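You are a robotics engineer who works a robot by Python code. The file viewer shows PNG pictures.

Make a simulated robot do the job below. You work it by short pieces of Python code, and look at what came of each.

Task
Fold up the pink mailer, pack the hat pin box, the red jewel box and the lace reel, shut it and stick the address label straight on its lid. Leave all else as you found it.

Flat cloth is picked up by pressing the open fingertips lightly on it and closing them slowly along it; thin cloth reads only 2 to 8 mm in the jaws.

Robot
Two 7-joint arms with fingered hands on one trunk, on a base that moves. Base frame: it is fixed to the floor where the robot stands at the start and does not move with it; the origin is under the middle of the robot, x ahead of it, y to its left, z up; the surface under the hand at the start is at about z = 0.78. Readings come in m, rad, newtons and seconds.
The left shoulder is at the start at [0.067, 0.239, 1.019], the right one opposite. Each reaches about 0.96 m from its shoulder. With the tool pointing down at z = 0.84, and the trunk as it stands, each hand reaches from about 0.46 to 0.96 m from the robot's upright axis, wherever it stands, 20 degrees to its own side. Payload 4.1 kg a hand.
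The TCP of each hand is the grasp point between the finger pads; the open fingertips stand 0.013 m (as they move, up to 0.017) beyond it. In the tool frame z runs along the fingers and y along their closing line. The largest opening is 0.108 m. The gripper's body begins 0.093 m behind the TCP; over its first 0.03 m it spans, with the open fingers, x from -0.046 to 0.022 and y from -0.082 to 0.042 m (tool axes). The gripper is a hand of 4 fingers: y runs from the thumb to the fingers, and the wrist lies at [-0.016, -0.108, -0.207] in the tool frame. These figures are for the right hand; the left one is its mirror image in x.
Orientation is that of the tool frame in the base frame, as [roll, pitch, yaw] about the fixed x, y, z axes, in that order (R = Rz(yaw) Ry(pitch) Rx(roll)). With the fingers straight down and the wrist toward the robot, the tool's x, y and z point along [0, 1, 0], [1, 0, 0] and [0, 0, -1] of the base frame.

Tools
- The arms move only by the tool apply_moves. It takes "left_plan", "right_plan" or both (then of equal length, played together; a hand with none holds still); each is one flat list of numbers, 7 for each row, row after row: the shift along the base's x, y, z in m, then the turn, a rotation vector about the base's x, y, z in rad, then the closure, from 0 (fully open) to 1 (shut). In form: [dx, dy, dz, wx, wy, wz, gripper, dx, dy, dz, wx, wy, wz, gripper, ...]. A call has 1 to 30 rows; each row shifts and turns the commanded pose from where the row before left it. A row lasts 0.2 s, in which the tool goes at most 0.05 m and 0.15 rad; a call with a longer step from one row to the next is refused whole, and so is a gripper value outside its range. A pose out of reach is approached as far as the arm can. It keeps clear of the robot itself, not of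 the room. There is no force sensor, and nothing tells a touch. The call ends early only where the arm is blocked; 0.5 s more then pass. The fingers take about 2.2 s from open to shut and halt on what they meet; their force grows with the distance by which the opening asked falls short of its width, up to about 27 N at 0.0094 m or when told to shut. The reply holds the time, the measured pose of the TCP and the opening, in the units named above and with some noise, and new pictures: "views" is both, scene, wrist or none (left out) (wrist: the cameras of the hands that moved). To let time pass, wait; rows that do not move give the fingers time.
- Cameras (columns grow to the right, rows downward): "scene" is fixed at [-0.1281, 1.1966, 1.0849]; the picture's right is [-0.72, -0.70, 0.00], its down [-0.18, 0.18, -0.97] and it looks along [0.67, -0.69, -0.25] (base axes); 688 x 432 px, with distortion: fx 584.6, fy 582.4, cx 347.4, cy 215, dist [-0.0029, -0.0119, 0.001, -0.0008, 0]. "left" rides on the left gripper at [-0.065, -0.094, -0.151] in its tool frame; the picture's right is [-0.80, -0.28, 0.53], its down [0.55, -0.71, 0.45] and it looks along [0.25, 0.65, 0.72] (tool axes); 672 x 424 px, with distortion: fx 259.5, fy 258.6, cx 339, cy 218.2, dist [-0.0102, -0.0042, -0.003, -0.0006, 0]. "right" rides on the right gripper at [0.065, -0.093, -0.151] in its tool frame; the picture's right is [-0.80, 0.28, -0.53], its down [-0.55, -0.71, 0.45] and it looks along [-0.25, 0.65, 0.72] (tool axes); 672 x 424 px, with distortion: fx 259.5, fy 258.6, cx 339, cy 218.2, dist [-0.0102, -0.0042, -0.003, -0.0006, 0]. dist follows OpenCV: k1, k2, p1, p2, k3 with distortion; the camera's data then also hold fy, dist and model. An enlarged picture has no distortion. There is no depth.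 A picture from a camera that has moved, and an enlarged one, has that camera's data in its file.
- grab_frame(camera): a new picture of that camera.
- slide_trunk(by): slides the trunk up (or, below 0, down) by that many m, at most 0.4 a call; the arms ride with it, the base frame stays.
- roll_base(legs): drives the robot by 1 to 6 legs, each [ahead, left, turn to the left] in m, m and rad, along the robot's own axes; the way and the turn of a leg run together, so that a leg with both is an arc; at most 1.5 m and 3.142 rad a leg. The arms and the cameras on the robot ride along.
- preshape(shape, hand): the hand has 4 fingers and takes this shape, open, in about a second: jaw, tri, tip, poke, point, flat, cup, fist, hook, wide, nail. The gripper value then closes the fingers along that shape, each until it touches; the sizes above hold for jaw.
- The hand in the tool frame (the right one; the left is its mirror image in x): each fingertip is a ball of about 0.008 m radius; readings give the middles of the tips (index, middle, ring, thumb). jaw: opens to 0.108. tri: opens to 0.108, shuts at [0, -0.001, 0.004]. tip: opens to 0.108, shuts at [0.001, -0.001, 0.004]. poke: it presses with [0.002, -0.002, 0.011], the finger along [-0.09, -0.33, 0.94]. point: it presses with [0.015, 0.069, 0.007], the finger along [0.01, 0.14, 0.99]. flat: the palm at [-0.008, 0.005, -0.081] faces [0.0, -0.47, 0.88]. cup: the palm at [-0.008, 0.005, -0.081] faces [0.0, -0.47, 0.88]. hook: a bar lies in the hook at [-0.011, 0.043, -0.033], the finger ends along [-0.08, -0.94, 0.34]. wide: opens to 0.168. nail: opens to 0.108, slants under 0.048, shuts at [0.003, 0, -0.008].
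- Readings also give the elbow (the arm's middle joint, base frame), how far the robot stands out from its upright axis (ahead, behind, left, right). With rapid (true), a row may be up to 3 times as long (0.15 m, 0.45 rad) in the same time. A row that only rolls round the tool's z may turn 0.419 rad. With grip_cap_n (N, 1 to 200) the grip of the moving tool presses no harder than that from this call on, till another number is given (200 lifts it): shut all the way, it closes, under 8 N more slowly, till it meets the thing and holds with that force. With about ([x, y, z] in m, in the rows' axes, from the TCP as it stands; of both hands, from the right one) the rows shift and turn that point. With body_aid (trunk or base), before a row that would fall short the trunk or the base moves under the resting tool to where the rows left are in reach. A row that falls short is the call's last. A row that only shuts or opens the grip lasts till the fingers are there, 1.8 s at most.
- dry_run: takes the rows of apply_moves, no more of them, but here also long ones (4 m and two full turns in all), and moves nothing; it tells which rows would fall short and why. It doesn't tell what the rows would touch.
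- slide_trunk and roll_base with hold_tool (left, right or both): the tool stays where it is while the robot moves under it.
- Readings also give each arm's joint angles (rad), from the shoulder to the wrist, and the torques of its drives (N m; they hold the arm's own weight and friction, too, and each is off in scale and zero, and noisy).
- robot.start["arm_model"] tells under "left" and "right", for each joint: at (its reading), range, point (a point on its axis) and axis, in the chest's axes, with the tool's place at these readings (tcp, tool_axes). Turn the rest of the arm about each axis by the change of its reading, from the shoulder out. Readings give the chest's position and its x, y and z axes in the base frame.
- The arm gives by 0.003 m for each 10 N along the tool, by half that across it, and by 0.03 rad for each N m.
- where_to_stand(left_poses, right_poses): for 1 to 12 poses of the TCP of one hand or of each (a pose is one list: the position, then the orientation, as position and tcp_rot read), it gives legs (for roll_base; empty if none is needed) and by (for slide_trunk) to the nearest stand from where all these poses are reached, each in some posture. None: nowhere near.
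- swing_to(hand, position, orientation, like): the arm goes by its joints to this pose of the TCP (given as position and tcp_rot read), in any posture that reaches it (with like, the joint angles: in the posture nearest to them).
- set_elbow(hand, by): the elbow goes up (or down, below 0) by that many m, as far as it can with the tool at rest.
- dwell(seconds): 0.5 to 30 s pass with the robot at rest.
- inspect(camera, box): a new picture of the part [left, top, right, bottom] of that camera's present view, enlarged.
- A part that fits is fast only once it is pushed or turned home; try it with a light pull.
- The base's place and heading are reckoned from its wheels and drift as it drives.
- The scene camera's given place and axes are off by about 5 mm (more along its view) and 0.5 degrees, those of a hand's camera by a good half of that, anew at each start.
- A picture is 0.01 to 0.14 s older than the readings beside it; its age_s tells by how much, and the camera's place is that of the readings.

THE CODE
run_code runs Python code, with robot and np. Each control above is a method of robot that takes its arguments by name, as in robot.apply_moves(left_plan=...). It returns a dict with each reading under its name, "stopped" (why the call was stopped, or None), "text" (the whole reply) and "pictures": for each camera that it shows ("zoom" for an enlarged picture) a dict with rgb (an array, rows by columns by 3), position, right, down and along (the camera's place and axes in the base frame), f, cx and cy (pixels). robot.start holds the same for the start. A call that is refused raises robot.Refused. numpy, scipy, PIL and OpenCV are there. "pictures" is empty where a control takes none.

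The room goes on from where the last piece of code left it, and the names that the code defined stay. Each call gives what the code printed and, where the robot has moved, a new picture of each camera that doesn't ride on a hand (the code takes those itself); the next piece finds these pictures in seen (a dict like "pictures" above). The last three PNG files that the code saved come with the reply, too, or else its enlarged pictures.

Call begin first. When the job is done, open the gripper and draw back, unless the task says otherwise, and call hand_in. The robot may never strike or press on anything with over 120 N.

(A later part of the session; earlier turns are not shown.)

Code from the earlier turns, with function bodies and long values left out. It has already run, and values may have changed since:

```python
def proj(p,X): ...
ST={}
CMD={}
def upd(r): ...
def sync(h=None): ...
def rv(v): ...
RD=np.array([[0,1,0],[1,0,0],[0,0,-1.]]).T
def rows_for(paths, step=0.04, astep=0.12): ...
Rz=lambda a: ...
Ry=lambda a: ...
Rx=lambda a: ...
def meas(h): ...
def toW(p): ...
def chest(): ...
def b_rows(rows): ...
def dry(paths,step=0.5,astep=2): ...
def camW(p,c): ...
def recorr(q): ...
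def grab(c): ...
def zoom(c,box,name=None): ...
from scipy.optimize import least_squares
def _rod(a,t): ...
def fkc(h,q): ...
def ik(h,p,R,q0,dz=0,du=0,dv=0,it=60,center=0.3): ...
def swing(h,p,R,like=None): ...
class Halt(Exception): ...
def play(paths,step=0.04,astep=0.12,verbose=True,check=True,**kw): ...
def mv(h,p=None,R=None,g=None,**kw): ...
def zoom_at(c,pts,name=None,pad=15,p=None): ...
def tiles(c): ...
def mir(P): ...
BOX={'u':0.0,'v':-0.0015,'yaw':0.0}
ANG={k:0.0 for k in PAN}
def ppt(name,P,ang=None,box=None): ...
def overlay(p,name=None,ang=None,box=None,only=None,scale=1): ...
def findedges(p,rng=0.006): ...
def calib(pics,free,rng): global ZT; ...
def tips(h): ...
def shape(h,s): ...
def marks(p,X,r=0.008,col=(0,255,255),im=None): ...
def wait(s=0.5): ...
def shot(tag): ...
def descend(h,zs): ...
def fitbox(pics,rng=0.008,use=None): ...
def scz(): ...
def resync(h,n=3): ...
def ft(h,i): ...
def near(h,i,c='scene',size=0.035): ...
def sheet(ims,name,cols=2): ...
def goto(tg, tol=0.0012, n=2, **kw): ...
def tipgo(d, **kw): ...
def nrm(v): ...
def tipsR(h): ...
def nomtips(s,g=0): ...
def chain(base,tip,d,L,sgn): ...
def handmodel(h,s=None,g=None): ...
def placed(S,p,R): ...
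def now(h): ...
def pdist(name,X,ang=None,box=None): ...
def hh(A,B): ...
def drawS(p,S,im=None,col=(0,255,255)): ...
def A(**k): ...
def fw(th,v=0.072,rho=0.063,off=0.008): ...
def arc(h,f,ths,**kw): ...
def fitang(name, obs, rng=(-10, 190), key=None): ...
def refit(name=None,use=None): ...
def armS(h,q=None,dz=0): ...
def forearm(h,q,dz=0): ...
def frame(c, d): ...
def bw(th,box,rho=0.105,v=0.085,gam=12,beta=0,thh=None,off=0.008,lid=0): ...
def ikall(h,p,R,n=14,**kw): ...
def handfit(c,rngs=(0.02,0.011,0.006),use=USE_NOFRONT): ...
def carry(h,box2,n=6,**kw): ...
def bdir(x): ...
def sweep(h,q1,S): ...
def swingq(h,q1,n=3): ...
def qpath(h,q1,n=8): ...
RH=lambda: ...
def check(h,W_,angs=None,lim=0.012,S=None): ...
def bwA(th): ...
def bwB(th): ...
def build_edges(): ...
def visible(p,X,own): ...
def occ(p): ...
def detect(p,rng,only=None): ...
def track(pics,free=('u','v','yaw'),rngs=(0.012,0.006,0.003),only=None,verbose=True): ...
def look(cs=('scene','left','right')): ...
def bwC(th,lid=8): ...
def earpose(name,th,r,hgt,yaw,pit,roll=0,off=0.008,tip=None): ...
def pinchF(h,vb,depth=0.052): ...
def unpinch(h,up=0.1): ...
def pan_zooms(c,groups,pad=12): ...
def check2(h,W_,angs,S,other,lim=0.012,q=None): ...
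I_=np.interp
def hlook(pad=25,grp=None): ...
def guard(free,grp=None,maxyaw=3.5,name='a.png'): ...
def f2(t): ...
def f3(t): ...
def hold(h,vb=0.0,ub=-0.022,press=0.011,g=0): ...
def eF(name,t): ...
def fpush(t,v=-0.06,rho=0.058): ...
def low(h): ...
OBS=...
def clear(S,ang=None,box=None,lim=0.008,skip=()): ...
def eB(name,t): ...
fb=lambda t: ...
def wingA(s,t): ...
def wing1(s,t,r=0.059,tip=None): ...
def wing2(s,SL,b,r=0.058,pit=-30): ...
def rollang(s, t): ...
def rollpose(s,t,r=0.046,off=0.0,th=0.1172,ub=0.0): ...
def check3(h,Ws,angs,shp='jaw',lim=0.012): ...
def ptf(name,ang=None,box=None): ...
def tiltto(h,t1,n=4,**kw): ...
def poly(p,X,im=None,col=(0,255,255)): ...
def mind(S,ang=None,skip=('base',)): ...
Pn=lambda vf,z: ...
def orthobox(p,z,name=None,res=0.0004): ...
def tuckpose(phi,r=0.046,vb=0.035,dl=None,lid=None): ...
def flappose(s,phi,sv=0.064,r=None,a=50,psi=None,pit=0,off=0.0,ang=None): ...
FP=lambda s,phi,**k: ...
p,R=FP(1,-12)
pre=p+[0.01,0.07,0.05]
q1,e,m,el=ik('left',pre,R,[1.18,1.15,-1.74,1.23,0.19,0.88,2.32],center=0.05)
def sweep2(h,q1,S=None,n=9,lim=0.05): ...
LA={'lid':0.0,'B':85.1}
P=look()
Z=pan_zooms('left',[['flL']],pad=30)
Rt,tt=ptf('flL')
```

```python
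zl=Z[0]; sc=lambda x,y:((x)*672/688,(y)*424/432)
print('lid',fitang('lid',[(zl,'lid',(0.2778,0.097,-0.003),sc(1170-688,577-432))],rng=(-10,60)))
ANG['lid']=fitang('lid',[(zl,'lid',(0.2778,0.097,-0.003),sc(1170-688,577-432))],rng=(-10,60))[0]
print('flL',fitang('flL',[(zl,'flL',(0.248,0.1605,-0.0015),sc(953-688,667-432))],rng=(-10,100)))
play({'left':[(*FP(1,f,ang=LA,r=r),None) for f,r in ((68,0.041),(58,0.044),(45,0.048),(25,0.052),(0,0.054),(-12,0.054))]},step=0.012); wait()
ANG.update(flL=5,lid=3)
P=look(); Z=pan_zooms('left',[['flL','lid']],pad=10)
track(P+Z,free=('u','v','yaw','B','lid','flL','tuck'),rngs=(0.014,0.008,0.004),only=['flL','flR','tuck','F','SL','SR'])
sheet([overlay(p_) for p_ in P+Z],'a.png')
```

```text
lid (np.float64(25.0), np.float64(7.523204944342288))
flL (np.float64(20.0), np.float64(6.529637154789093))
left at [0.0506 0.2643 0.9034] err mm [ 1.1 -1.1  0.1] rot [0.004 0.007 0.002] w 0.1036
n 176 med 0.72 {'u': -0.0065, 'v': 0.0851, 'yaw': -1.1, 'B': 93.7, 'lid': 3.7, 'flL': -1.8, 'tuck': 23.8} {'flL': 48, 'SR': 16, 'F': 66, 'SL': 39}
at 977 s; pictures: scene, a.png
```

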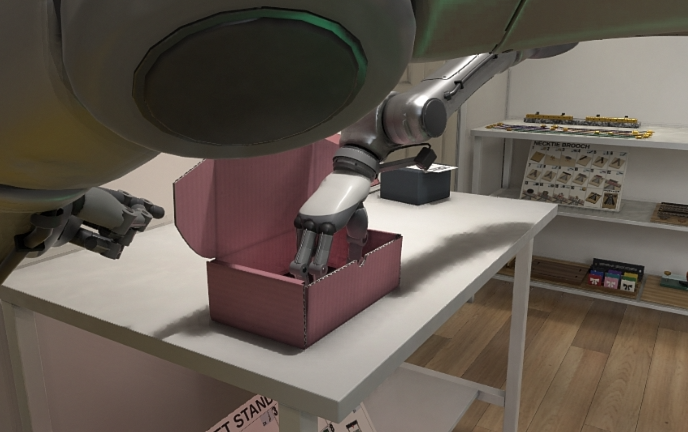

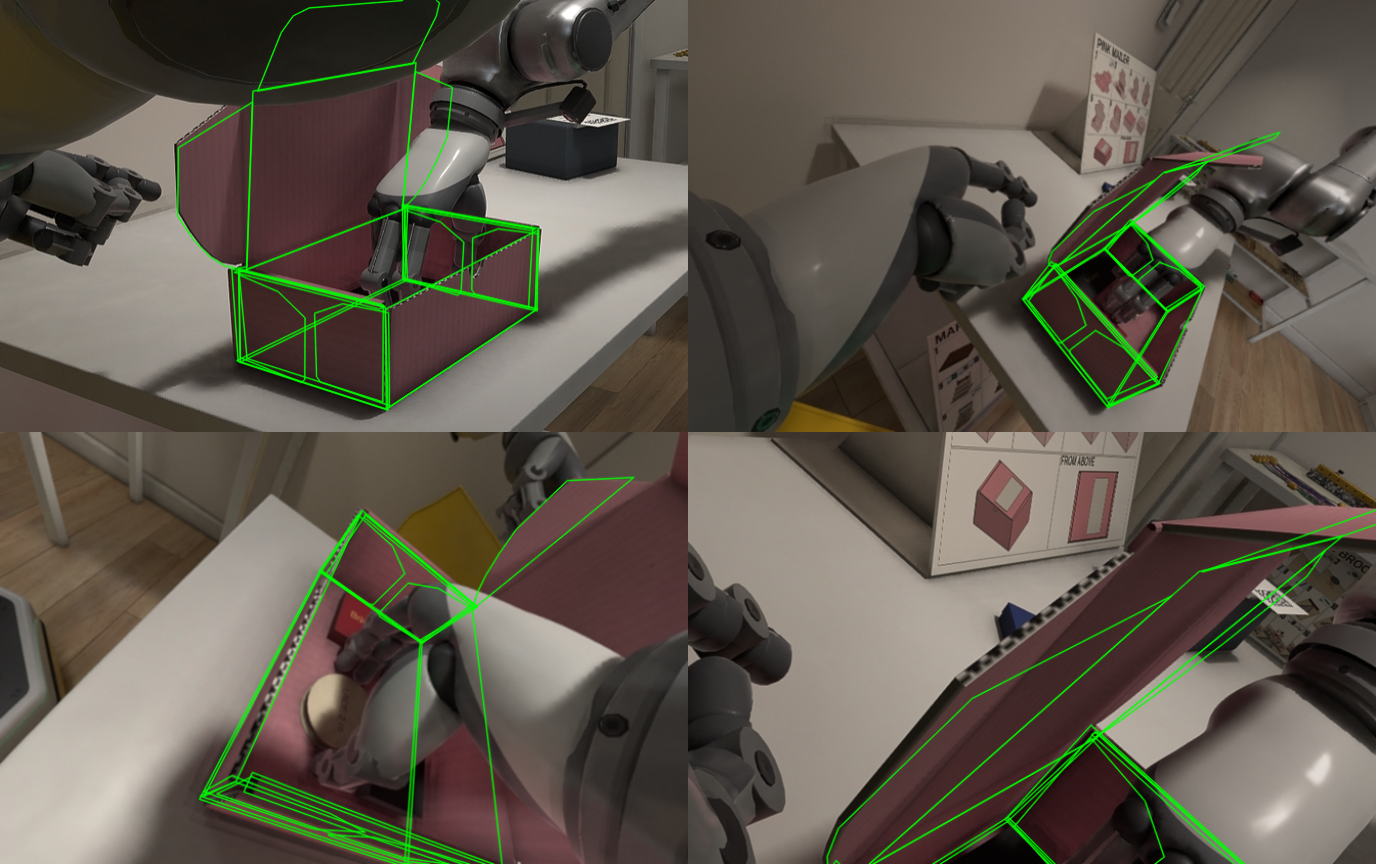

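```python
ANG.update(B=86,lid=6,flL=10,tuck=60)
track(P,free=('u','v','yaw'),rngs=(0.005,0.003),only=['F','SL','SR'])
zl=Z[0]
def fit2(keys,obs):
    x0=np.array([ANG[k] for k in keys],float)
    s=least_squares(lambda x:np.concatenate([proj(p,ppt(k,[Q],A(**dict(zip(keys,x)))))[0]-uv for p,k,Q,uv in obs]),x0)
    ANG.update(dict(zip(keys,map(float,s.x)))); print(dict(zip(keys,np.round(s.x,1))),np.round(s.fun,1))
fit2(['lid','flL'],[(zl,'lid',(0.2778,0.097,-0.003),sc(462,92)),(zl,'flL',(0.248,0.1605,-0.0015),sc(274,248)),(P[0],'flL',(0.248,0.1605,-0.0015),(176,146))])
track(P+Z,free=('lid','flL','tuck'),rngs=(0.004,0.003),only=['flL','flR','tuck'])
sheet([overlay(p_) for p_ in P+Z],'a.png')
def fpinch(s,phi,sv=0.084,r=0.048,dl=None,ang=None):
    n='flL' if s>0 else 'flR'; a=A(**{n:phi},**(ang or {})); P_=ppt(n,[(0.1428+sv,s*(0.097+r),-0.0015)],a)[0]
    dl=I_(phi,[0,10,25,45,65,85,105],[5,20,28,20,4,-12,-26]) if dl is None else dl
    R=Rz(BOX['yaw'])@Ry(90-a['B']-a['lid'])@Rz(s*(phi+dl))@Rx(-s*90)@RD
    return P_-R@np.array([s*0.003,-0.002,0.003]),R
LA={'lid':-1.0}; q=np.array(ST['left_joint angles']); SR_=np.vstack([now('right'),forearm('right',None)])
for phi in (0,10,25,45,65,85,105):
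    p,R=fpinch(1,phi,ang=LA); q,e,m,el=ik('left',p,R,q,center=0.05); X=np.vstack([placed(handmodel('left','jaw',0.97),p,R),forearm('left',q)])
    print(phi,p,'e%.3f m%.2f'%(e,m),el,q,clear(X,A(flL=phi,**LA),lim=0.02,skip=['flL']),hh(X,SR_))
```

```text
n 125 med 0.57 {'u': -0.0065, 'v': 0.0852, 'yaw': -1.1} {'SR': 18, 'F': 66, 'SL': 38}
{'lid': np.float64(10.2), 'flL': np.float64(7.0)} [-3.6  2.5 -4.9  5.1 -1.6  1.8]
n 27 med 0.42 {'lid': 8.1, 'flL': 13.8, 'tuck': 68.1} {'flL': 23, 'tuck': 1}
0 [0.0809 0.2317 0.9408] e0.000 m0.88 [-0.342   0.5402  1.0592] [ 0.8579  1.1627 -1.3006  1.5841  0.8163  0.4639  2.1179] [] thumb tip~palm 144
10 [0.0711 0.2316 0.9417] e0.000 m0.59 [-0.4391  0.4232  0.8271] [ 0.2565  0.5574 -0.2078  1.9234  0.5751 -0.4977  1.6829] [] thumb tip~palm 138
25 [0.0577 0.2279 0.9429] e0.000 m0.49 [-0.4577  0.2597  0.7676] [ 0.2015  0.0898 -0.0863  2.0052 -0.1374 -0.7221  1.7945] [] thumb~palm 130
45 [0.0433 0.2183 0.9441] e0.000 m0.34 [-0.4701  0.2013  0.7644] [ 0.1764 -0.0615 -0.128   1.984  -0.566  -0.75    1.9856] [] forearm~palm 112
65 [0.0333 0.2047 0.945 ] e0.000 m0.33 [-0.4766  0.1962  0.7632] [ 0.1603 -0.0702 -0.1973  1.9723 -0.7494 -0.796   2.1323] [] thumb~palm 99
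85 [0.0285 0.1885 0.9454] e0.000 m0.32 [-0.4761  0.1912  0.7639] [ 0.1639 -0.078  -0.2632  1.9393 -0.9135 -0.8625  2.2667] [] thumb~palm 82
105 [0.0293 0.1716 0.9453] e0.000 m0.32 [-0.4644  0.1857  0.7674] [ 0.1987 -0.0847 -0.3321  1.8672 -1.0888 -0.9808  2.4185] [] thumb~palm 64
at 977 s; pictures: a.png
```

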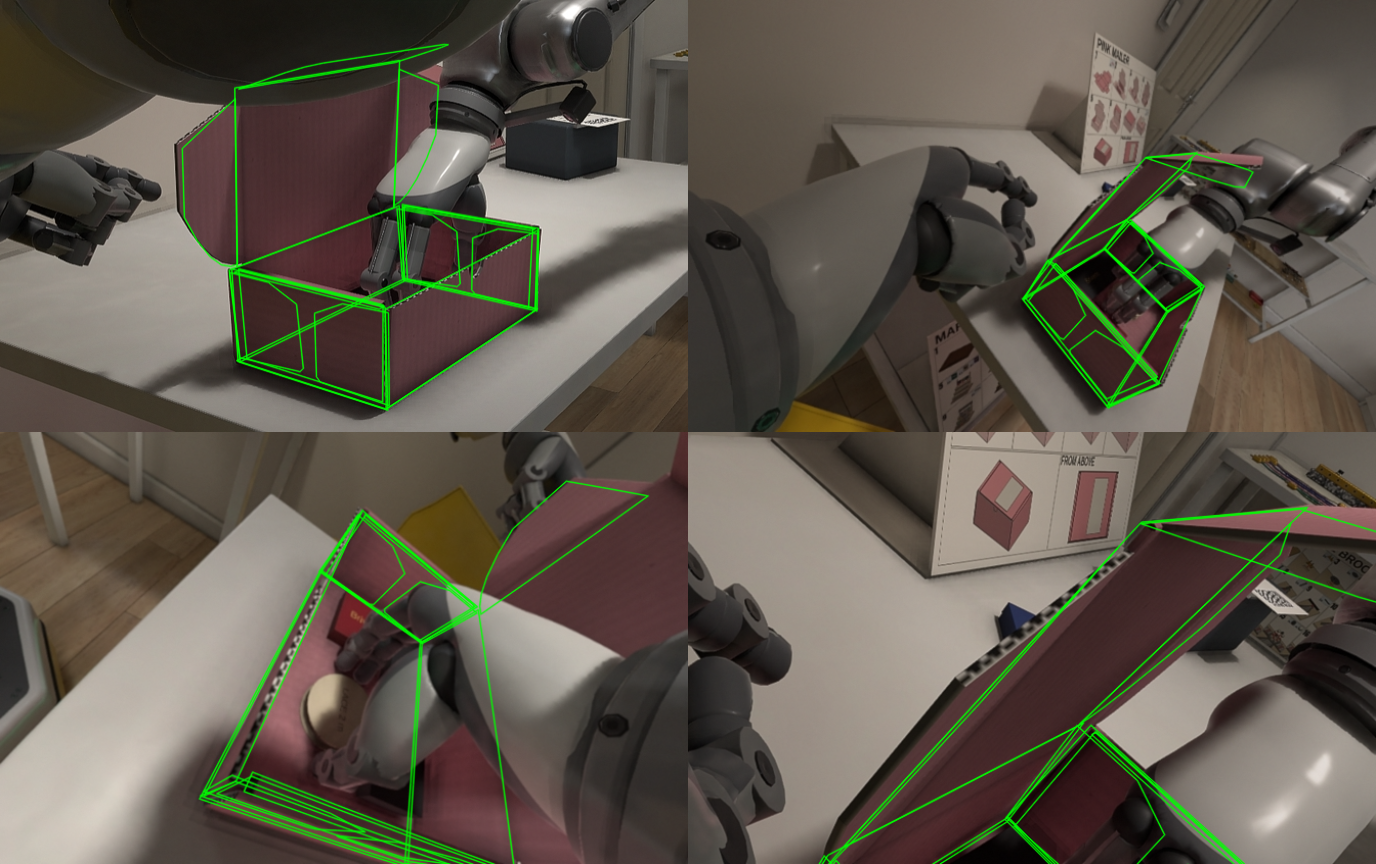

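```python
ANG.update(lid=10,flL=8,tuck=54)
mv('left',CMD['left'][0]+[-0.0,0.075,0.03],verbose=False); shape('left','jaw'); mv('left',g=0.55,verbose=False)
p,R=fpinch(1,8,dl=12)
play({'left':[(p-R@[0,0,0.07],R,0.55)]}); low('left')
goto({'left':(p-R@[0,0,0.035],R)},step=0.02); print(clear(now('left'),lim=0.02))
goto({'left':(p,R)},step=0.015); print(clear(now('left'),lim=0.02)); low('left')
P=look(); Z=pan_zooms('left',[['flL','lid']],pad=10)
track(P+Z,free=('lid','flL','tuck'),rngs=(0.005,0.003),only=['flL','flR','tuck'])
sheet([overlay(p_) for p_ in P+Z],'a.png')
```

```text
left at [0.0344 0.2979 0.9375] err mm [ 0.2 -0.4 -0.2] rot [-0.003 -0.001 -0.005] w 0.0473
left elbow [-0.4453  0.57    0.9903] lowest arm part over table 9.000 [0.361, 1.171, -0.71, 1.854, 1.223, 0.297, 1.417]
left at [0.0456 0.2651 0.9387] err [ 0.2 -0.  -0.3]
[]
left at [0.0567 0.232  0.9406] err [-0.1 -0.   0.4]
['flL~thumb tip 20']
left elbow [-0.4392  0.4903  0.8741] lowest arm part over table 9.000 [0.276, 0.784, -0.339, 1.881, 1.19, -0.148, 1.187]
n 170 med 0.99 {'lid': 10.0, 'flL': 6.0, 'tuck': 51.3} {'tuck': 113, 'flR': 23, 'flL': 31}
at 989 s; pictures: scene, a.png
```

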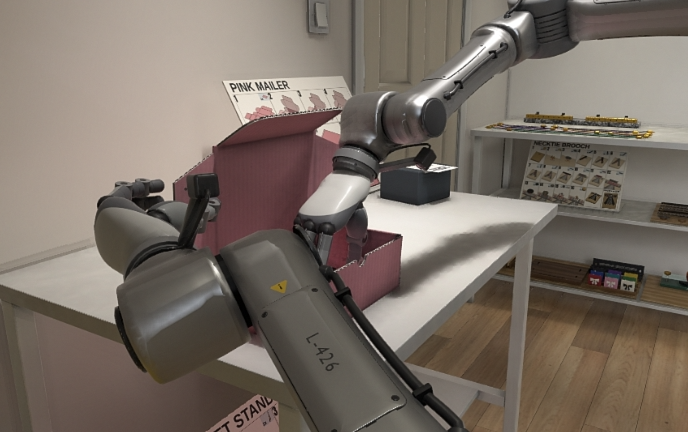

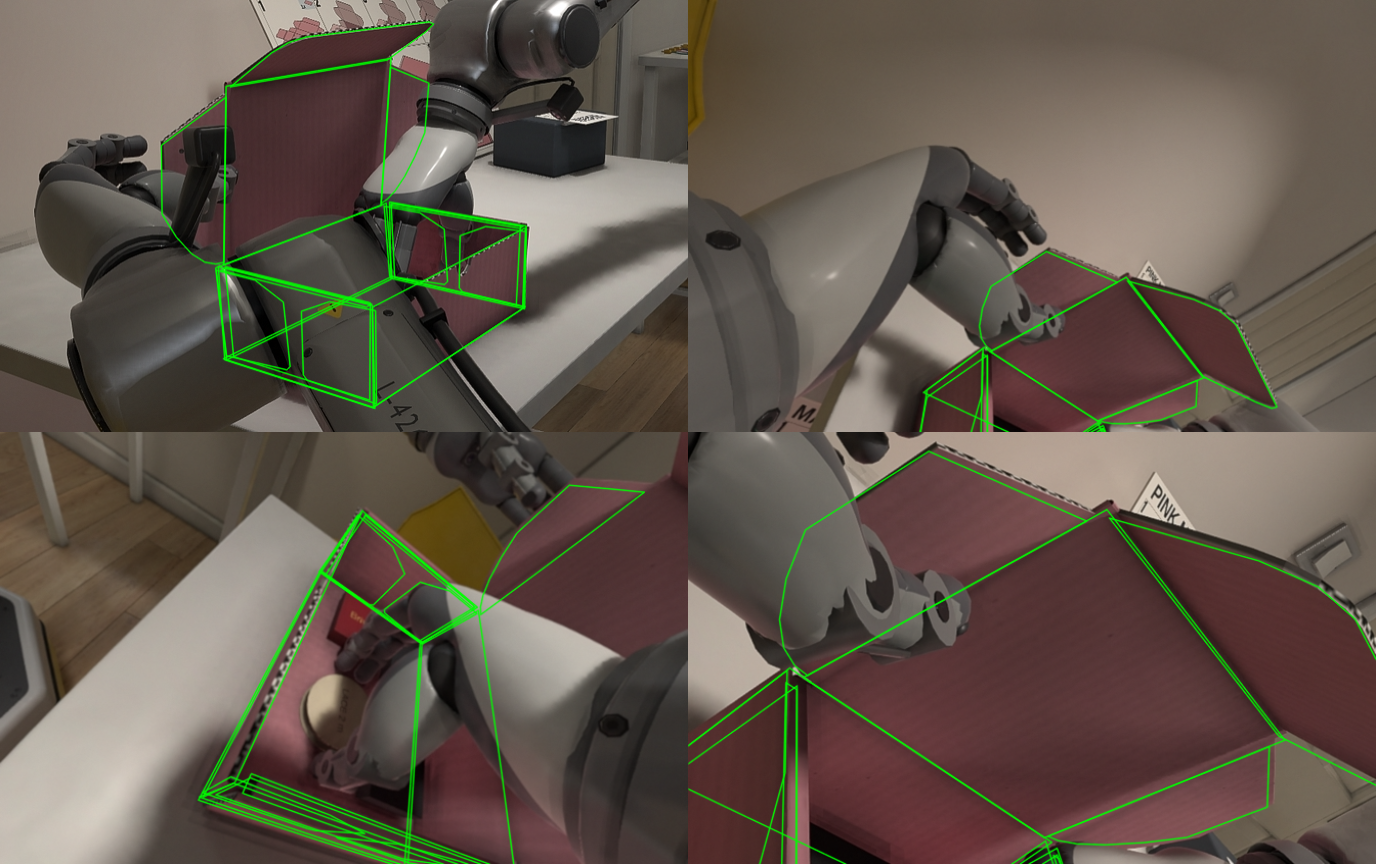

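```python
r_=upd(robot.set_elbow(hand='left',by=0.16)); print(r_['text'][:200]); low('left'); sync('left'); goto({'left':(p,R)})
descend('right',[0.787])
play({'left':[(None,None,0.85),(None,None,1.0)]},grip_cap_n=25); wait()
Rt,tt=ptf('flL'); L=(tips('left')-tt)@Rt-[0.1428,0.097,0]; print(L); rF=float(L[[0,1,3],1].mean()); print(rF)
play({'left':[(*fpinch(1,f,r=rF,dl=d,ang={'lid':l}),None) for f,d,l in ((12,22,8),(20,28,6),(28,28,4.5),(36,25,3.5),(45,20,3))]},step=0.008,astep=0.08); wait()
ANG.update(flL=40,lid=4)
P=look(); Z=pan_zooms('left',[['flL','lid']],pad=10)
track(P+Z,free=('lid','flL'),rngs=(0.01,0.005,0.003),only=['flL','flR','tuck'])
sheet([overlay(p_) for p_ in P+Z],'a.png'); low('left')
```

```text
time: 990.2
left_position: [0.42, 0.8806, 0.9397]
left_tcp_rot: [1.23, 1.471, 0.213]
left_grip_width: 0.0473
left_shape: jaw
left_fingertips: [[-0.0087, 0.0321, 0.0037], [0.0103, 0.0324, 0.0049], [0.0
left elbow [-0.4392  0.4938  0.8822] lowest arm part over table 9.000 [0.286, 0.808, -0.379, 1.876, 1.124, -0.106, 1.265]
left at [0.0561 0.2334 0.942 ] err [-0.7  1.3  1.8]
0.7870 meas 0.7958 tips z [0.7927 0.792  0.8563 0.7923] tq [15.09, 4.03, 2.58, 1.02, -0.03, -0.22, -0.12]
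left at [0.0567 0.2316 0.9402] err mm [-0.1 -0.4 -0. ] rot [ 0.001  0.007 -0.002] w 0.0001
[[ 0.1001  0.0482 -0.007 ]
 [ 0.0754  0.049  -0.0061]
 [ 0.0596  0.0522 -0.006 ]
 [ 0.0883  0.0459  0.006 ]]
0.04770219583214474
left at [0.0371 0.2208 0.9435] err mm [-0.2  2.6  1.6] rot [0.002 0.006 0.005] w 0.0001
n 114 med 0.38 {'lid': 3.0, 'flL': 36.0} {'tuck': 80, 'flR': 6, 'flL': 26}
left elbow [-0.4739  0.3041  0.7677] lowest arm part over table 0.836 [0.159, 0.22, -0.323, 1.957, -0.752, -0.787, 2.456]
at 1002 s; pictures: scene, a.png
```

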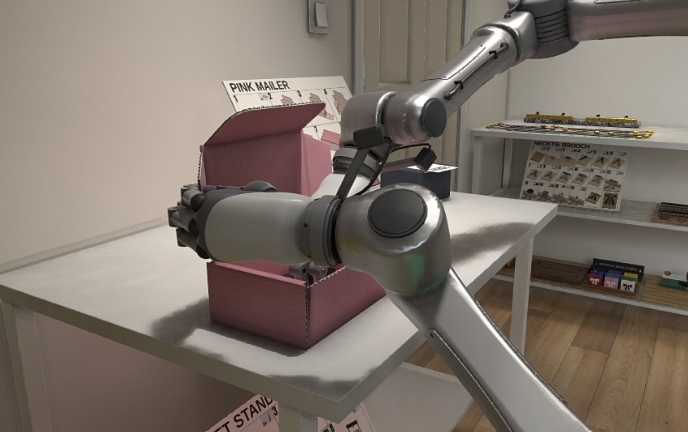

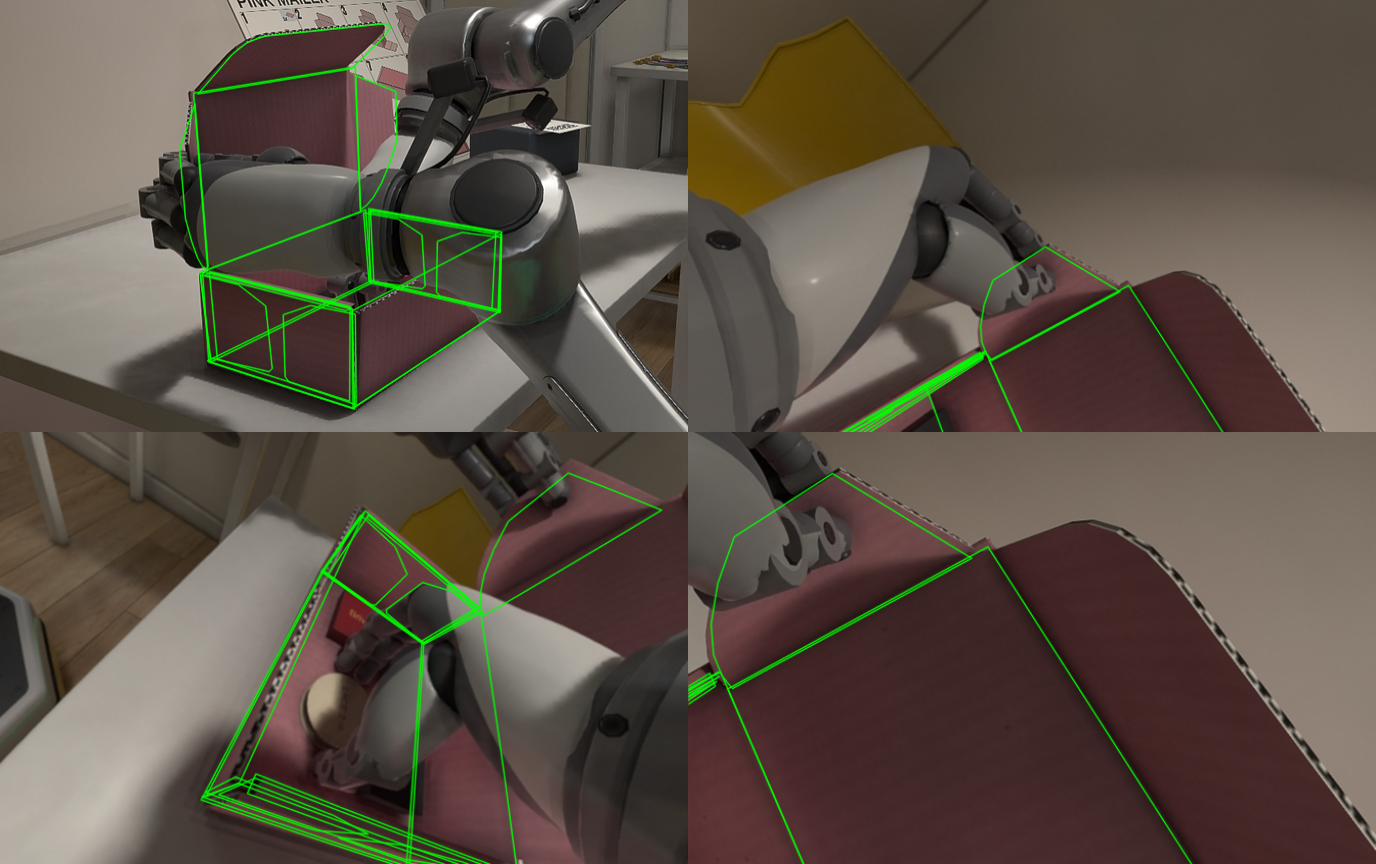

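```python
LA={'lid':2.0}
play({'left':[(*fpinch(1,f,r=rF,dl=d,ang=LA),None) for f,d in ((55,12),(65,5),(75,-3),(85,-11),(95,-19),(103,-25))]},step=0.007,astep=0.08); wait()
ANG.update(flL=97,lid=3)
P=look(); Z=pan_zooms('left',[['flL','lid']],pad=10)
track(P+Z,free=('u','v','yaw','lid','flL'),rngs=(0.008,0.005,0.003),only=['flL','flR','tuck','F','SL','SR'])
sheet([overlay(p_) for p_ in P+Z],'a.png'); low('left')
```

```text
left at [0.0241 0.1777 0.9431] err mm [-0.5  4.3  0.1] rot [-0.01   0.008  0.011] w 0.0002
n 191 med 0.77 {'u': -0.0041, 'v': 0.0836, 'yaw': -1.7, 'lid': 4.7, 'flL': 94.0} {'tuck': 91, 'SR': 14, 'F': 31, 'flR': 4, 'SL': 20, 'flL': 26}
left elbow [-0.4525  0.2557  0.7683] lowest arm part over table 0.835 [0.223, 0.103, -0.471, 1.887, -1.061, -1.107, 2.601]
at 1005 s; pictures: scene, a.png
```

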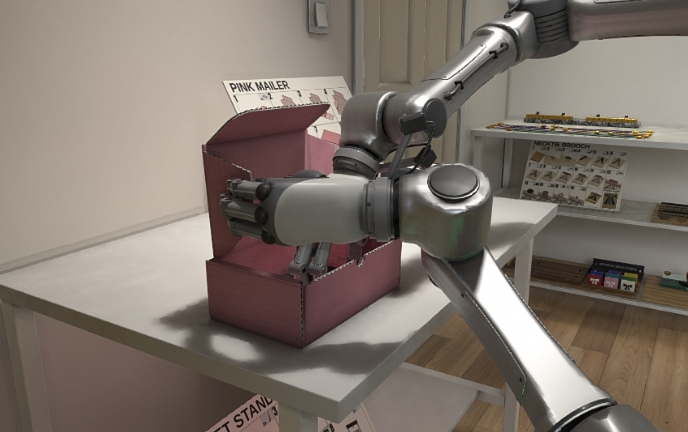

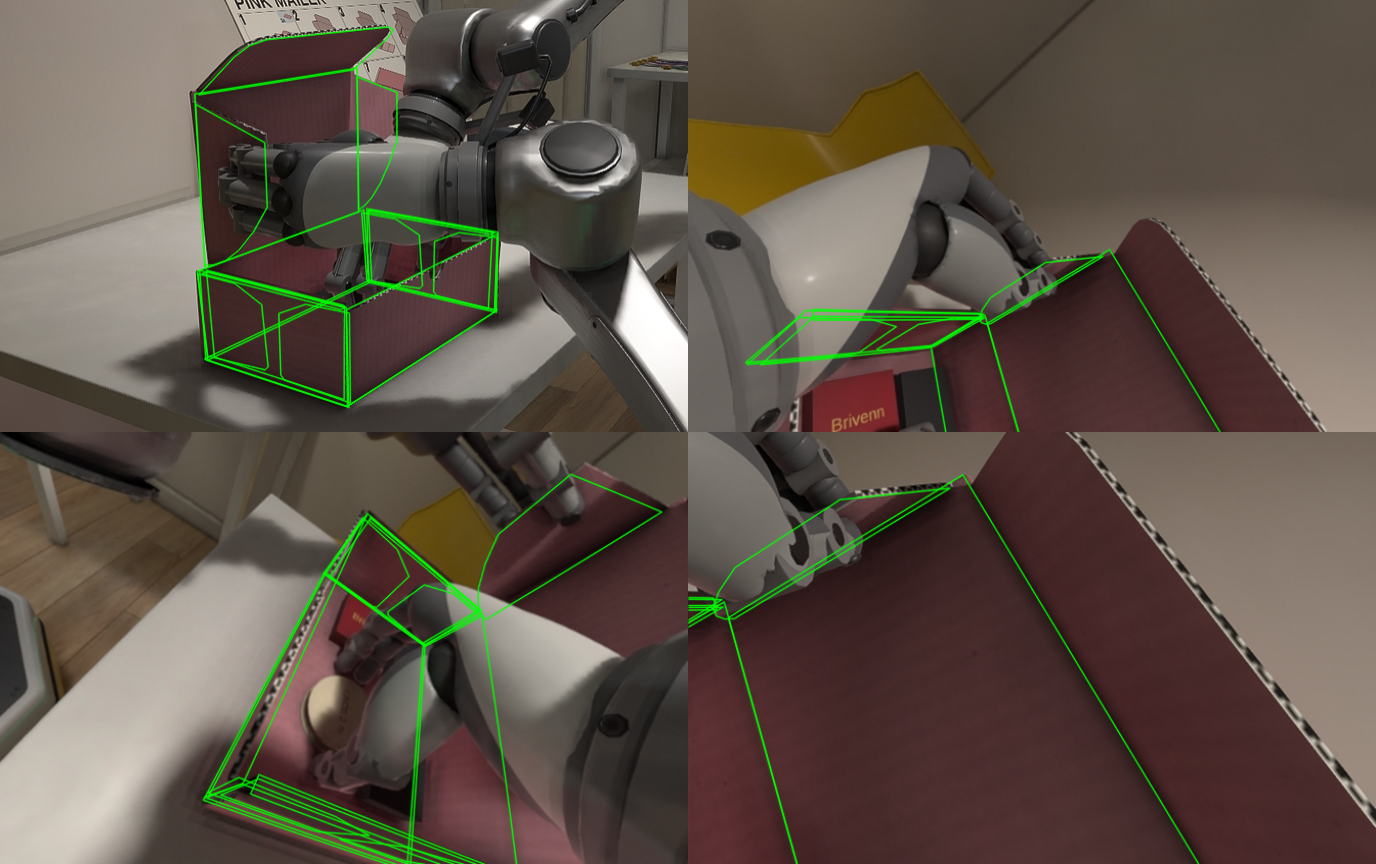

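```python
play({'left':[(*fpinch(1,f,r=rF,dl=d,ang={'lid':l}),None) for f,d,l in ((90,-18,3),(75,-10,5),(62,-3,6))]},step=0.012,astep=0.1); wait()
mv('left',g=0.6,verbose=False); wait()
p,R=CMD['left']; mv('left',p-R@[0,0,0.05],step=0.02); wait()
ANG.update(flL=61,lid=7)
P=look(); Z=pan_zooms('left',[['flL','lid']],pad=10)
track(P+Z,free=('u','v','yaw','lid','flL','tuck'),rngs=(0.008,0.005,0.003),only=['flL','flR','tuck','F','SL','SR'])
sheet([overlay(p_) for p_ in P+Z],'a.png'); low('left')
# candidates for the left hold
OBS['reel']=(ppt('base',[(-0.015,-0.0305,0.007)])[0],(0.024,0.024,0.007),BOX['yaw'])
pr,Rr=fpinch(-1,103,dl=-25,ang={'lid':2}); SRF=placed(handmodel('right','jaw',0.97),pr,Rr)
for yaw in (-88,-70,-55,-40,-20,0):
  for roll in (0,12):
    R=Rz(BOX['yaw']+yaw)@Rx(roll)@RD; p=ppt('base',[(-0.012,0.03,0.0155+0.012)])[0]
    X=placed(handmodel('left','tri',0.75),p,R); print(yaw,roll,'%.3f'%mind(X,A(lid=4,flR=97)),hh(X,SRF))
```

```text
left at [0.0288 0.206  0.9397] err mm [ 0.6  0.7 -0. ] rot [-0.007  0.007  0.003] w 0.0
left at [-0.0133  0.2337  0.9374] err mm [ 0.5  1.4 -0.9] rot [-0.009  0.01   0.006] w 0.0441
n 185 med 0.38 {'u': -0.0054, 'v': 0.0852, 'yaw': -2.1, 'lid': 5.7, 'flL': 60.0, 'tuck': 53.5} {'tuck': 91, 'flR': 4, 'flL': 53, 'SL': 14, 'SR': 7, 'F': 10}
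left elbow [-0.5297  0.3598  0.771 ] lowest arm part over table 0.882 [0.023, 0.367, -0.346, 2.061, -0.738, -0.654, 2.581]
-88 0 -0.005 palm~thumb 54
-88 12 0.018 palm~thumb 53
-70 0 0.014 palm~thumb 54
-70 12 0.023 palm~thumb 49
-55 0 0.024 palm~thumb 58
-55 12 0.015 camera~wrist 30
-40 0 0.017 camera~wrist 36
-40 12 0.010 camera~wrist 1
-20 0 0.010 camera~wrist 7
-20 12 0.006 camera~wrist -28
0 0 0.008 camera~palm -11
0 12 0.007 camera~palm -32
at 1012 s; pictures: scene, a.png
```

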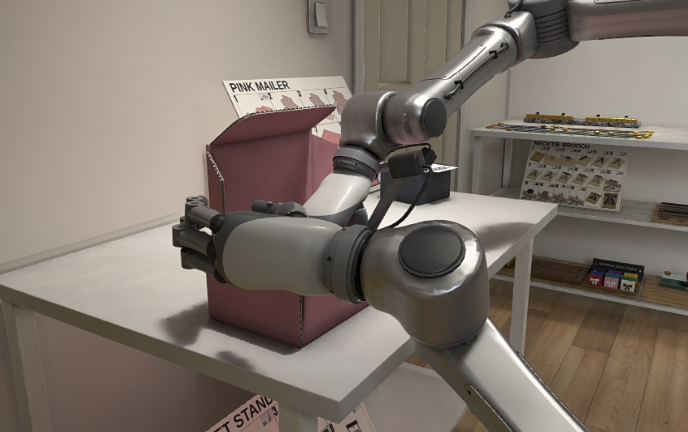

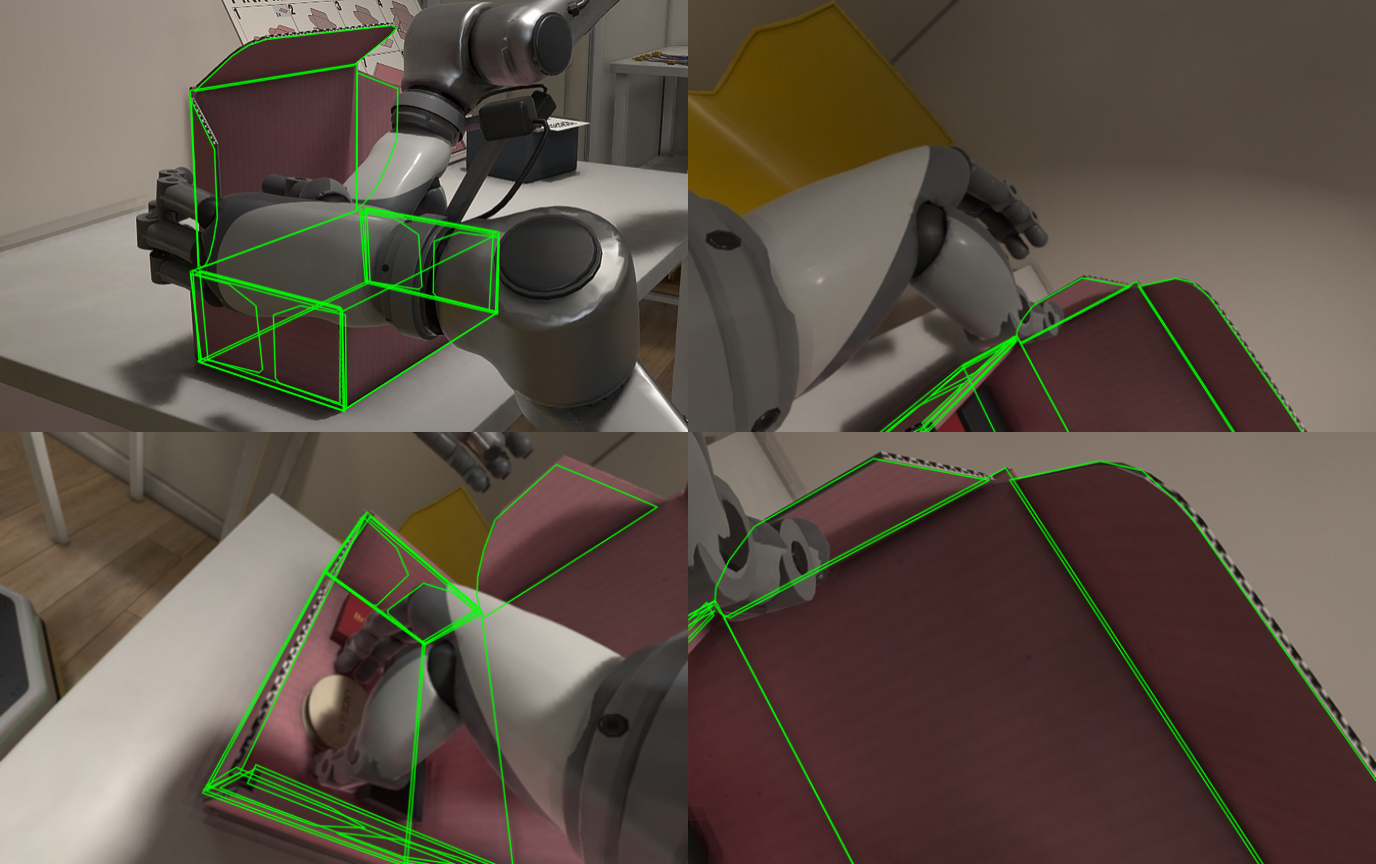

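```python
pr,Rr=CMD['right']; eu=Rz(BOX['yaw'])@[1,0,0]; ev=Rz(BOX['yaw'])@[0,1,0]
WR=[(pr+[0,0,0.035],Rr),(pr+[0,0,0.06]-eu*0.018+ev*0.004,Rr),(pr+[0,0,0.10]-eu*0.028,Rr),(pr+[0,0,0.11]-eu*0.06-ev*0.04,Rr),(pr+[0,0,0.13]-eu*0.06-ev*0.2,Rr)]
check('right',WR,lim=0.015)
RL=Rz(BOX['yaw']-72)@Rx(7)@RD; T=nomtips('tri',0.53)*[-1,1,1]
PL=ppt('base',[(-0.009,-0.022,0.0135+0.008)])[0]-RL@T[:2].mean(0)
R0,t0=ptf('base'); print((PL+T@RL.T-t0)@R0)
WL=[(PL+[0,0,0.10]-eu*0.06+ev*0.03,RL),(PL+[0,0,0.075]-eu*0.02,RL),(PL+[0,0,0.04]-eu*0.005,RL),(PL,RL)]
S=handmodel('left','tri',0.53)
for p,R in WL: print(clear(placed(S,p,R),lim=0.02,skip=['base']))
print(hh(placed(S,PL,RL),SRF))
for q,m,el in ikall('left',*WL[0]): print(q,m,el)
print(ST['left_joint angles'])
```

```text
0 [-0.0216  0.0552  0.822 ] e0.000 m0.81 ['tuck~wrist 9', 'tuck~forearm 11', '!red~middle tip 17', '!reel~middle tip 17'] index~thumb tip 98
1 [-0.0394  0.0598  0.847 ] e0.000 m0.72 ['tuck~wrist 11'] index~thumb tip 87
2 [-0.0496  0.0562  0.887 ] e0.000 m0.65 ['tuck~palm 11'] index~thumb tip 83
3 [-0.083   0.0174  0.897 ] e0.000 m0.48 [] middle~thumb tip 128
4 [-0.0887 -0.1425  0.917 ] e0.000 m0.38 [] middle~thumb tip 286
[[-0.018  -0.0249  0.0203]
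 [-0.     -0.0191  0.0227]
 [-0.0043  0.0225  0.0902]
 [-0.0274  0.0412  0.0238]]
[]
[]
[]
['F~thumb 20', 'table~index tip 16', '!pin~middle tip 11', '!red~thumb tip -0', '!reel~index tip -2']
palm~thumb 35
[ 1.7482  1.1682 -2.0244  1.8941 -0.9724  0.3707  2.3892] 0.54127498227116 [-0.2808  0.4765  1.2719]
[ 1.3179  1.1842 -1.384   1.862  -1.3702  0.7222  2.6496] 0.3523908315430475 [-0.2889  0.5099  1.1732]
[ 0.9019  1.0483 -0.8304  2.2481  1.3152 -1.1057 -0.0352] 0.2651364057052463 [-0.3067  0.5121  1.0544]
[ 1.3096  1.2167 -1.3823  2.2612  1.3459 -0.7217  0.0666] 0.2520724343531522 [-0.2984  0.5179  1.1758]
[0.023, 0.367, -0.346, 2.061, -0.738, -0.654, 2.581]
at 1012 s; pictures: none, as the robot has not moved
```

```python
descend('right',[0.80]); play({'right':[(p,R,None) for p,R in WR]},step=0.02); low('right')
p,R=CMD['left']; mv('left',p+[-0.04,0.01,0.07],step=0.03); low('left')
def elbows(h,q1,n=9):
    q0=np.array(ST[h+'_joint angles']); c,C=chest()
    for f in np.linspace(0,1,n): print(round(f,2),c+C@fkc(h,q0*(1-f)+q1*f)[2][3],end='; ')
    print()
q1,e,m,el=ik('left',WL[0][0]+[-0.0,0.05,0.09],Rz(-60)@Ry(-10)@RD,[1.5,1.15,-1.7,1.9,-1.1,0.5,2.5],center=0.02); print(q1,e,m,el)
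sweep2('left',q1); elbows('left',q1)
```

```text
0.8000 meas 0.7997 tips z [0.7968 0.7958 0.86   0.7967] tq [22.33, 7.13, 9.52, 0.26, -0.95, 0.95, -0.07]
right at [-0.09   -0.1411  0.918 ] err mm [-1.3  1.5  1. ] rot [ 0.002 -0.     0.001] w 0.0636
right elbow [-0.2856 -0.5122  1.2386] lowest arm part over table 1.035 [1.55, 1.222, -1.597, 2.145, 1.916, -0.63, -0.435]
left at [-0.0527  0.2426  1.0075] err mm [ 1.1  0.3 -0.8] rot [-0.009  0.012  0.007] w 0.0441
left elbow [-0.5278  0.3995  0.7981] lowest arm part over table 9.000 [0.028, 0.485, -0.372, 2.307, -0.597, -0.873, 2.492]
[ 1.5422  1.4479 -1.6632  1.9463 -0.9384  0.5004  2.518 ] 1.6815552241109325e-16 0.4840018213116015 [-0.3605  0.5488  1.2547]
0.0 [-0.0547  0.2411  1.0105] minz 0.715 thumb tip~index 289 []
0.12 [-0.0481  0.139   1.0631] minz 0.748 thumb tip~middle 209 ['tuck~middle tip 40', 'tuck~middle 42', 'tuck~ring tip 29', 'tuck~ring 32']
0.25 [-0.0658  0.0543  1.0865] minz 0.797 thumb tip~palm 141 []
0.38 [-0.0909 -0.0024  1.0816] minz 0.857 thumb tip~palm 95 []
0.5 [-0.1098 -0.0252  1.0571] minz 0.924 middle tip~palm 76 []
0.62 [-0.1152 -0.0135  1.0262] minz 0.980 index tip~palm 61 []
0.75 [-0.1076  0.0292  1.0017] minz 0.975 index tip~index 86 []
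0.88 [-0.0939  0.0957  0.992 ] minz 0.971 index tip~index 141 ['tuck~ring 48']
1.0 [-0.084   0.177   0.9989] minz 0.983 index~index 217 ['tuck~ring 41']
0.0 [-0.526   0.3994  0.7995]; 0.12 [-0.4558  0.432   0.8332]; 0.25 [-0.395   0.4591  0.8817]; 0.38 [-0.3473  0.4813  0.9418]; 0.5 [-0.3158  0.4993  1.0094]; 0.62 [-0.302   0.5141  1.0795]; 0.75 [-0.306   0.5267  1.147 ]; 0.88 [-0.3265  0.538   1.2069]; 1.0 [-0.3605  0.5488  1.2547];
at 1019 s; pictures: scene
```

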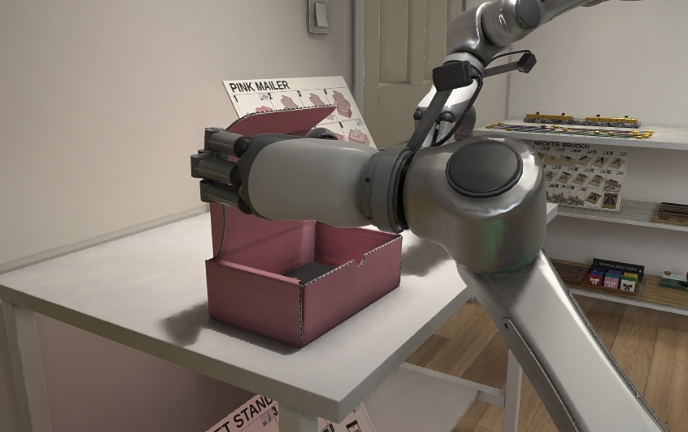

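```python
mv('right',[-0.03,-0.27,0.97],verbose=False); shape('right','jaw'); mv('right',g=0.55,verbose=False)
p,R=CMD['left']; mv('left',p+[-0.0,0.02,0.07],step=0.03,verbose=False); low('left')
q1,e,m,el=ik('left',[-0.08,0.23,1.07],Rz(-60)@Ry(-15)@RD,[1.5,1.3,-1.6,1.9,-1.0,0.5,2.5],center=0.02); print(q1,e,m,el)
sweep2('left',q1,lim=0.07); elbows('left',q1)
```

```text
left elbow [-0.4829  0.4405  0.8331] lowest arm part over table 9.000 [0.147, 0.613, -0.318, 2.436, -0.396, -1.07, 2.442]
[ 1.4332  1.5907 -1.4554  1.8932 -0.72    0.6504  2.2994] 4.0222292352442426e-16 0.6200415211493342 [-0.4135  0.5729  1.254 ]
0.0 [-0.0589  0.262   1.0807] minz 0.748 thumb tip~ring 449 []
0.12 [-0.0473  0.1774  1.1253] minz 0.791 thumb tip~index 377 []
0.25 [-0.0534  0.1055  1.1451] minz 0.843 thumb tip~index 318 []
0.38 [-0.066   0.0561  1.1415] minz 0.902 thumb tip~index 279 []
0.5 [-0.076   0.0358  1.1218] minz 0.964 index tip~palm 256 []
0.62 [-0.079   0.0467  1.0966] minz 1.026 index tip~index 252 []
0.75 [-0.0763  0.087   1.0759] minz 1.047 index tip~index 281 ['tuck~ring tip 70']
0.88 [-0.0741  0.1508  1.0666] minz 1.043 index~index 337 ['tuck~middle tip 70', 'tuck~ring tip 61', 'tuck~ring 66']
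1.0 [-0.0799  0.23    1.07  ] minz 1.052 index~index 411 []
0.0 [-0.4827  0.4411  0.8334]; 0.12 [-0.429   0.4704  0.8757]; 0.25 [-0.3857  0.4949  0.9279]; 0.38 [-0.3551  0.515   0.987 ]; 0.5 [-0.3389  0.5314  1.0494]; 0.62 [-0.3376  0.5448  1.1111]; 0.75 [-0.3508  0.5557  1.1681]; 0.88 [-0.3769  0.565   1.2169]; 1.0 [-0.4135  0.5729  1.254 ];
at 1024 s; pictures: scene
```

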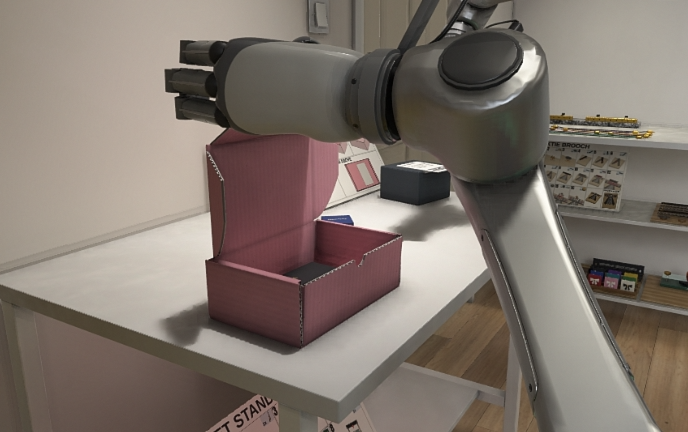

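```python
swingq('left',q1,n=4); resync('left',n=1); shape('left','tri'); mv('left',g=0.53,verbose=False)
P=look()
track(P,free=('u','v','yaw','lid','flL','tuck'),rngs=(0.008,0.005,0.003),only=['flL','flR','tuck','F','SL','SR'])
RL=Rz(BOX['yaw']-72)@Rx(6)@RD; T=nomtips('tri',0.53)*[-1,1,1]
PL=ppt('base',[(-0.009,-0.022,0.0135+0.008)])[0]-RL@T[:2].mean(0)
WL=[(PL+[0,0,0.10]-eu*0.06+ev*0.03,RL),(PL+[0,0,0.075]-eu*0.02,RL),(PL+[0,0,0.04]-eu*0.005,RL),(PL+[0,0,0.015],RL)]
check('left',WL,lim=0.02)
play({'left':[(*WL[0],None)]}); low('left')
play({'left':[(*WL[1],None),(*WL[2],None)]},step=0.02,verbose=False); goto({'left':WL[3]},step=0.02)
g=grab('left'); R0,t0=ptf('base'); print((tips('left')-t0)@R0)
sheet([overlay(p_) for p_ in P]+[overlay(g)],'a.png')
```

```text
left swung [-0.052   0.1068  1.1453] [0.52, 0.939, -0.675, 2.307, -0.55, -0.681, 2.546] None
left swung [-0.0755  0.0373  1.1183] [0.784, 1.098, -0.887, 2.192, -0.499, -0.237, 2.297] None
left swung [-0.0756  0.0873  1.0736] [1.141, 1.36, -1.218, 2.054, -0.604, 0.188, 2.302] None
left swung [-0.0788  0.229   1.0701] [1.396, 1.59, -1.396, 1.902, -0.757, 0.658, 2.342] None
n 227 med 0.82 {'u': -0.0053, 'v': 0.0856, 'yaw': -2.7, 'lid': 7.4, 'flL': 63.7, 'tuck': 51.0} {'tuck': 42, 'SR': 33, 'F': 33, 'flL': 41, 'flR': 38, 'SL': 34}
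0 [-0.0837  0.1276  0.9089] e0.000 m0.45 [] index~index 291
1 [-0.0448  0.0962  0.8839] e0.000 m0.48 [] index~index 261
2 [-0.0298  0.0957  0.8489] e0.000 m0.55 [] index~index 267
3 [-0.0248  0.0955  0.8239] e0.000 m0.59 ['!pin~middle tip 19', '!red~thumb tip 14', '!reel~index tip 13'] index~index 273
left at [-0.0822  0.1288  0.9081] err mm [ 1.5  1.2 -0.8] rot [-0.002  0.003 -0.006] w 0.0503
left elbow [-0.2872  0.5052  1.2187] lowest arm part over table 1.027 [1.485, 1.196, -1.655, 1.861, -1.204, 0.574, 2.531]
left at [-0.0251  0.0956  0.8243] err [-0.2  0.1  0.4]
[[-0.0184 -0.0257  0.0357]
 [ 0.     -0.0176  0.0369]
 [-0.0029  0.0219  0.1039]
 [-0.028   0.0424  0.0381]]
at 1038 s; pictures: scene, a.png
```

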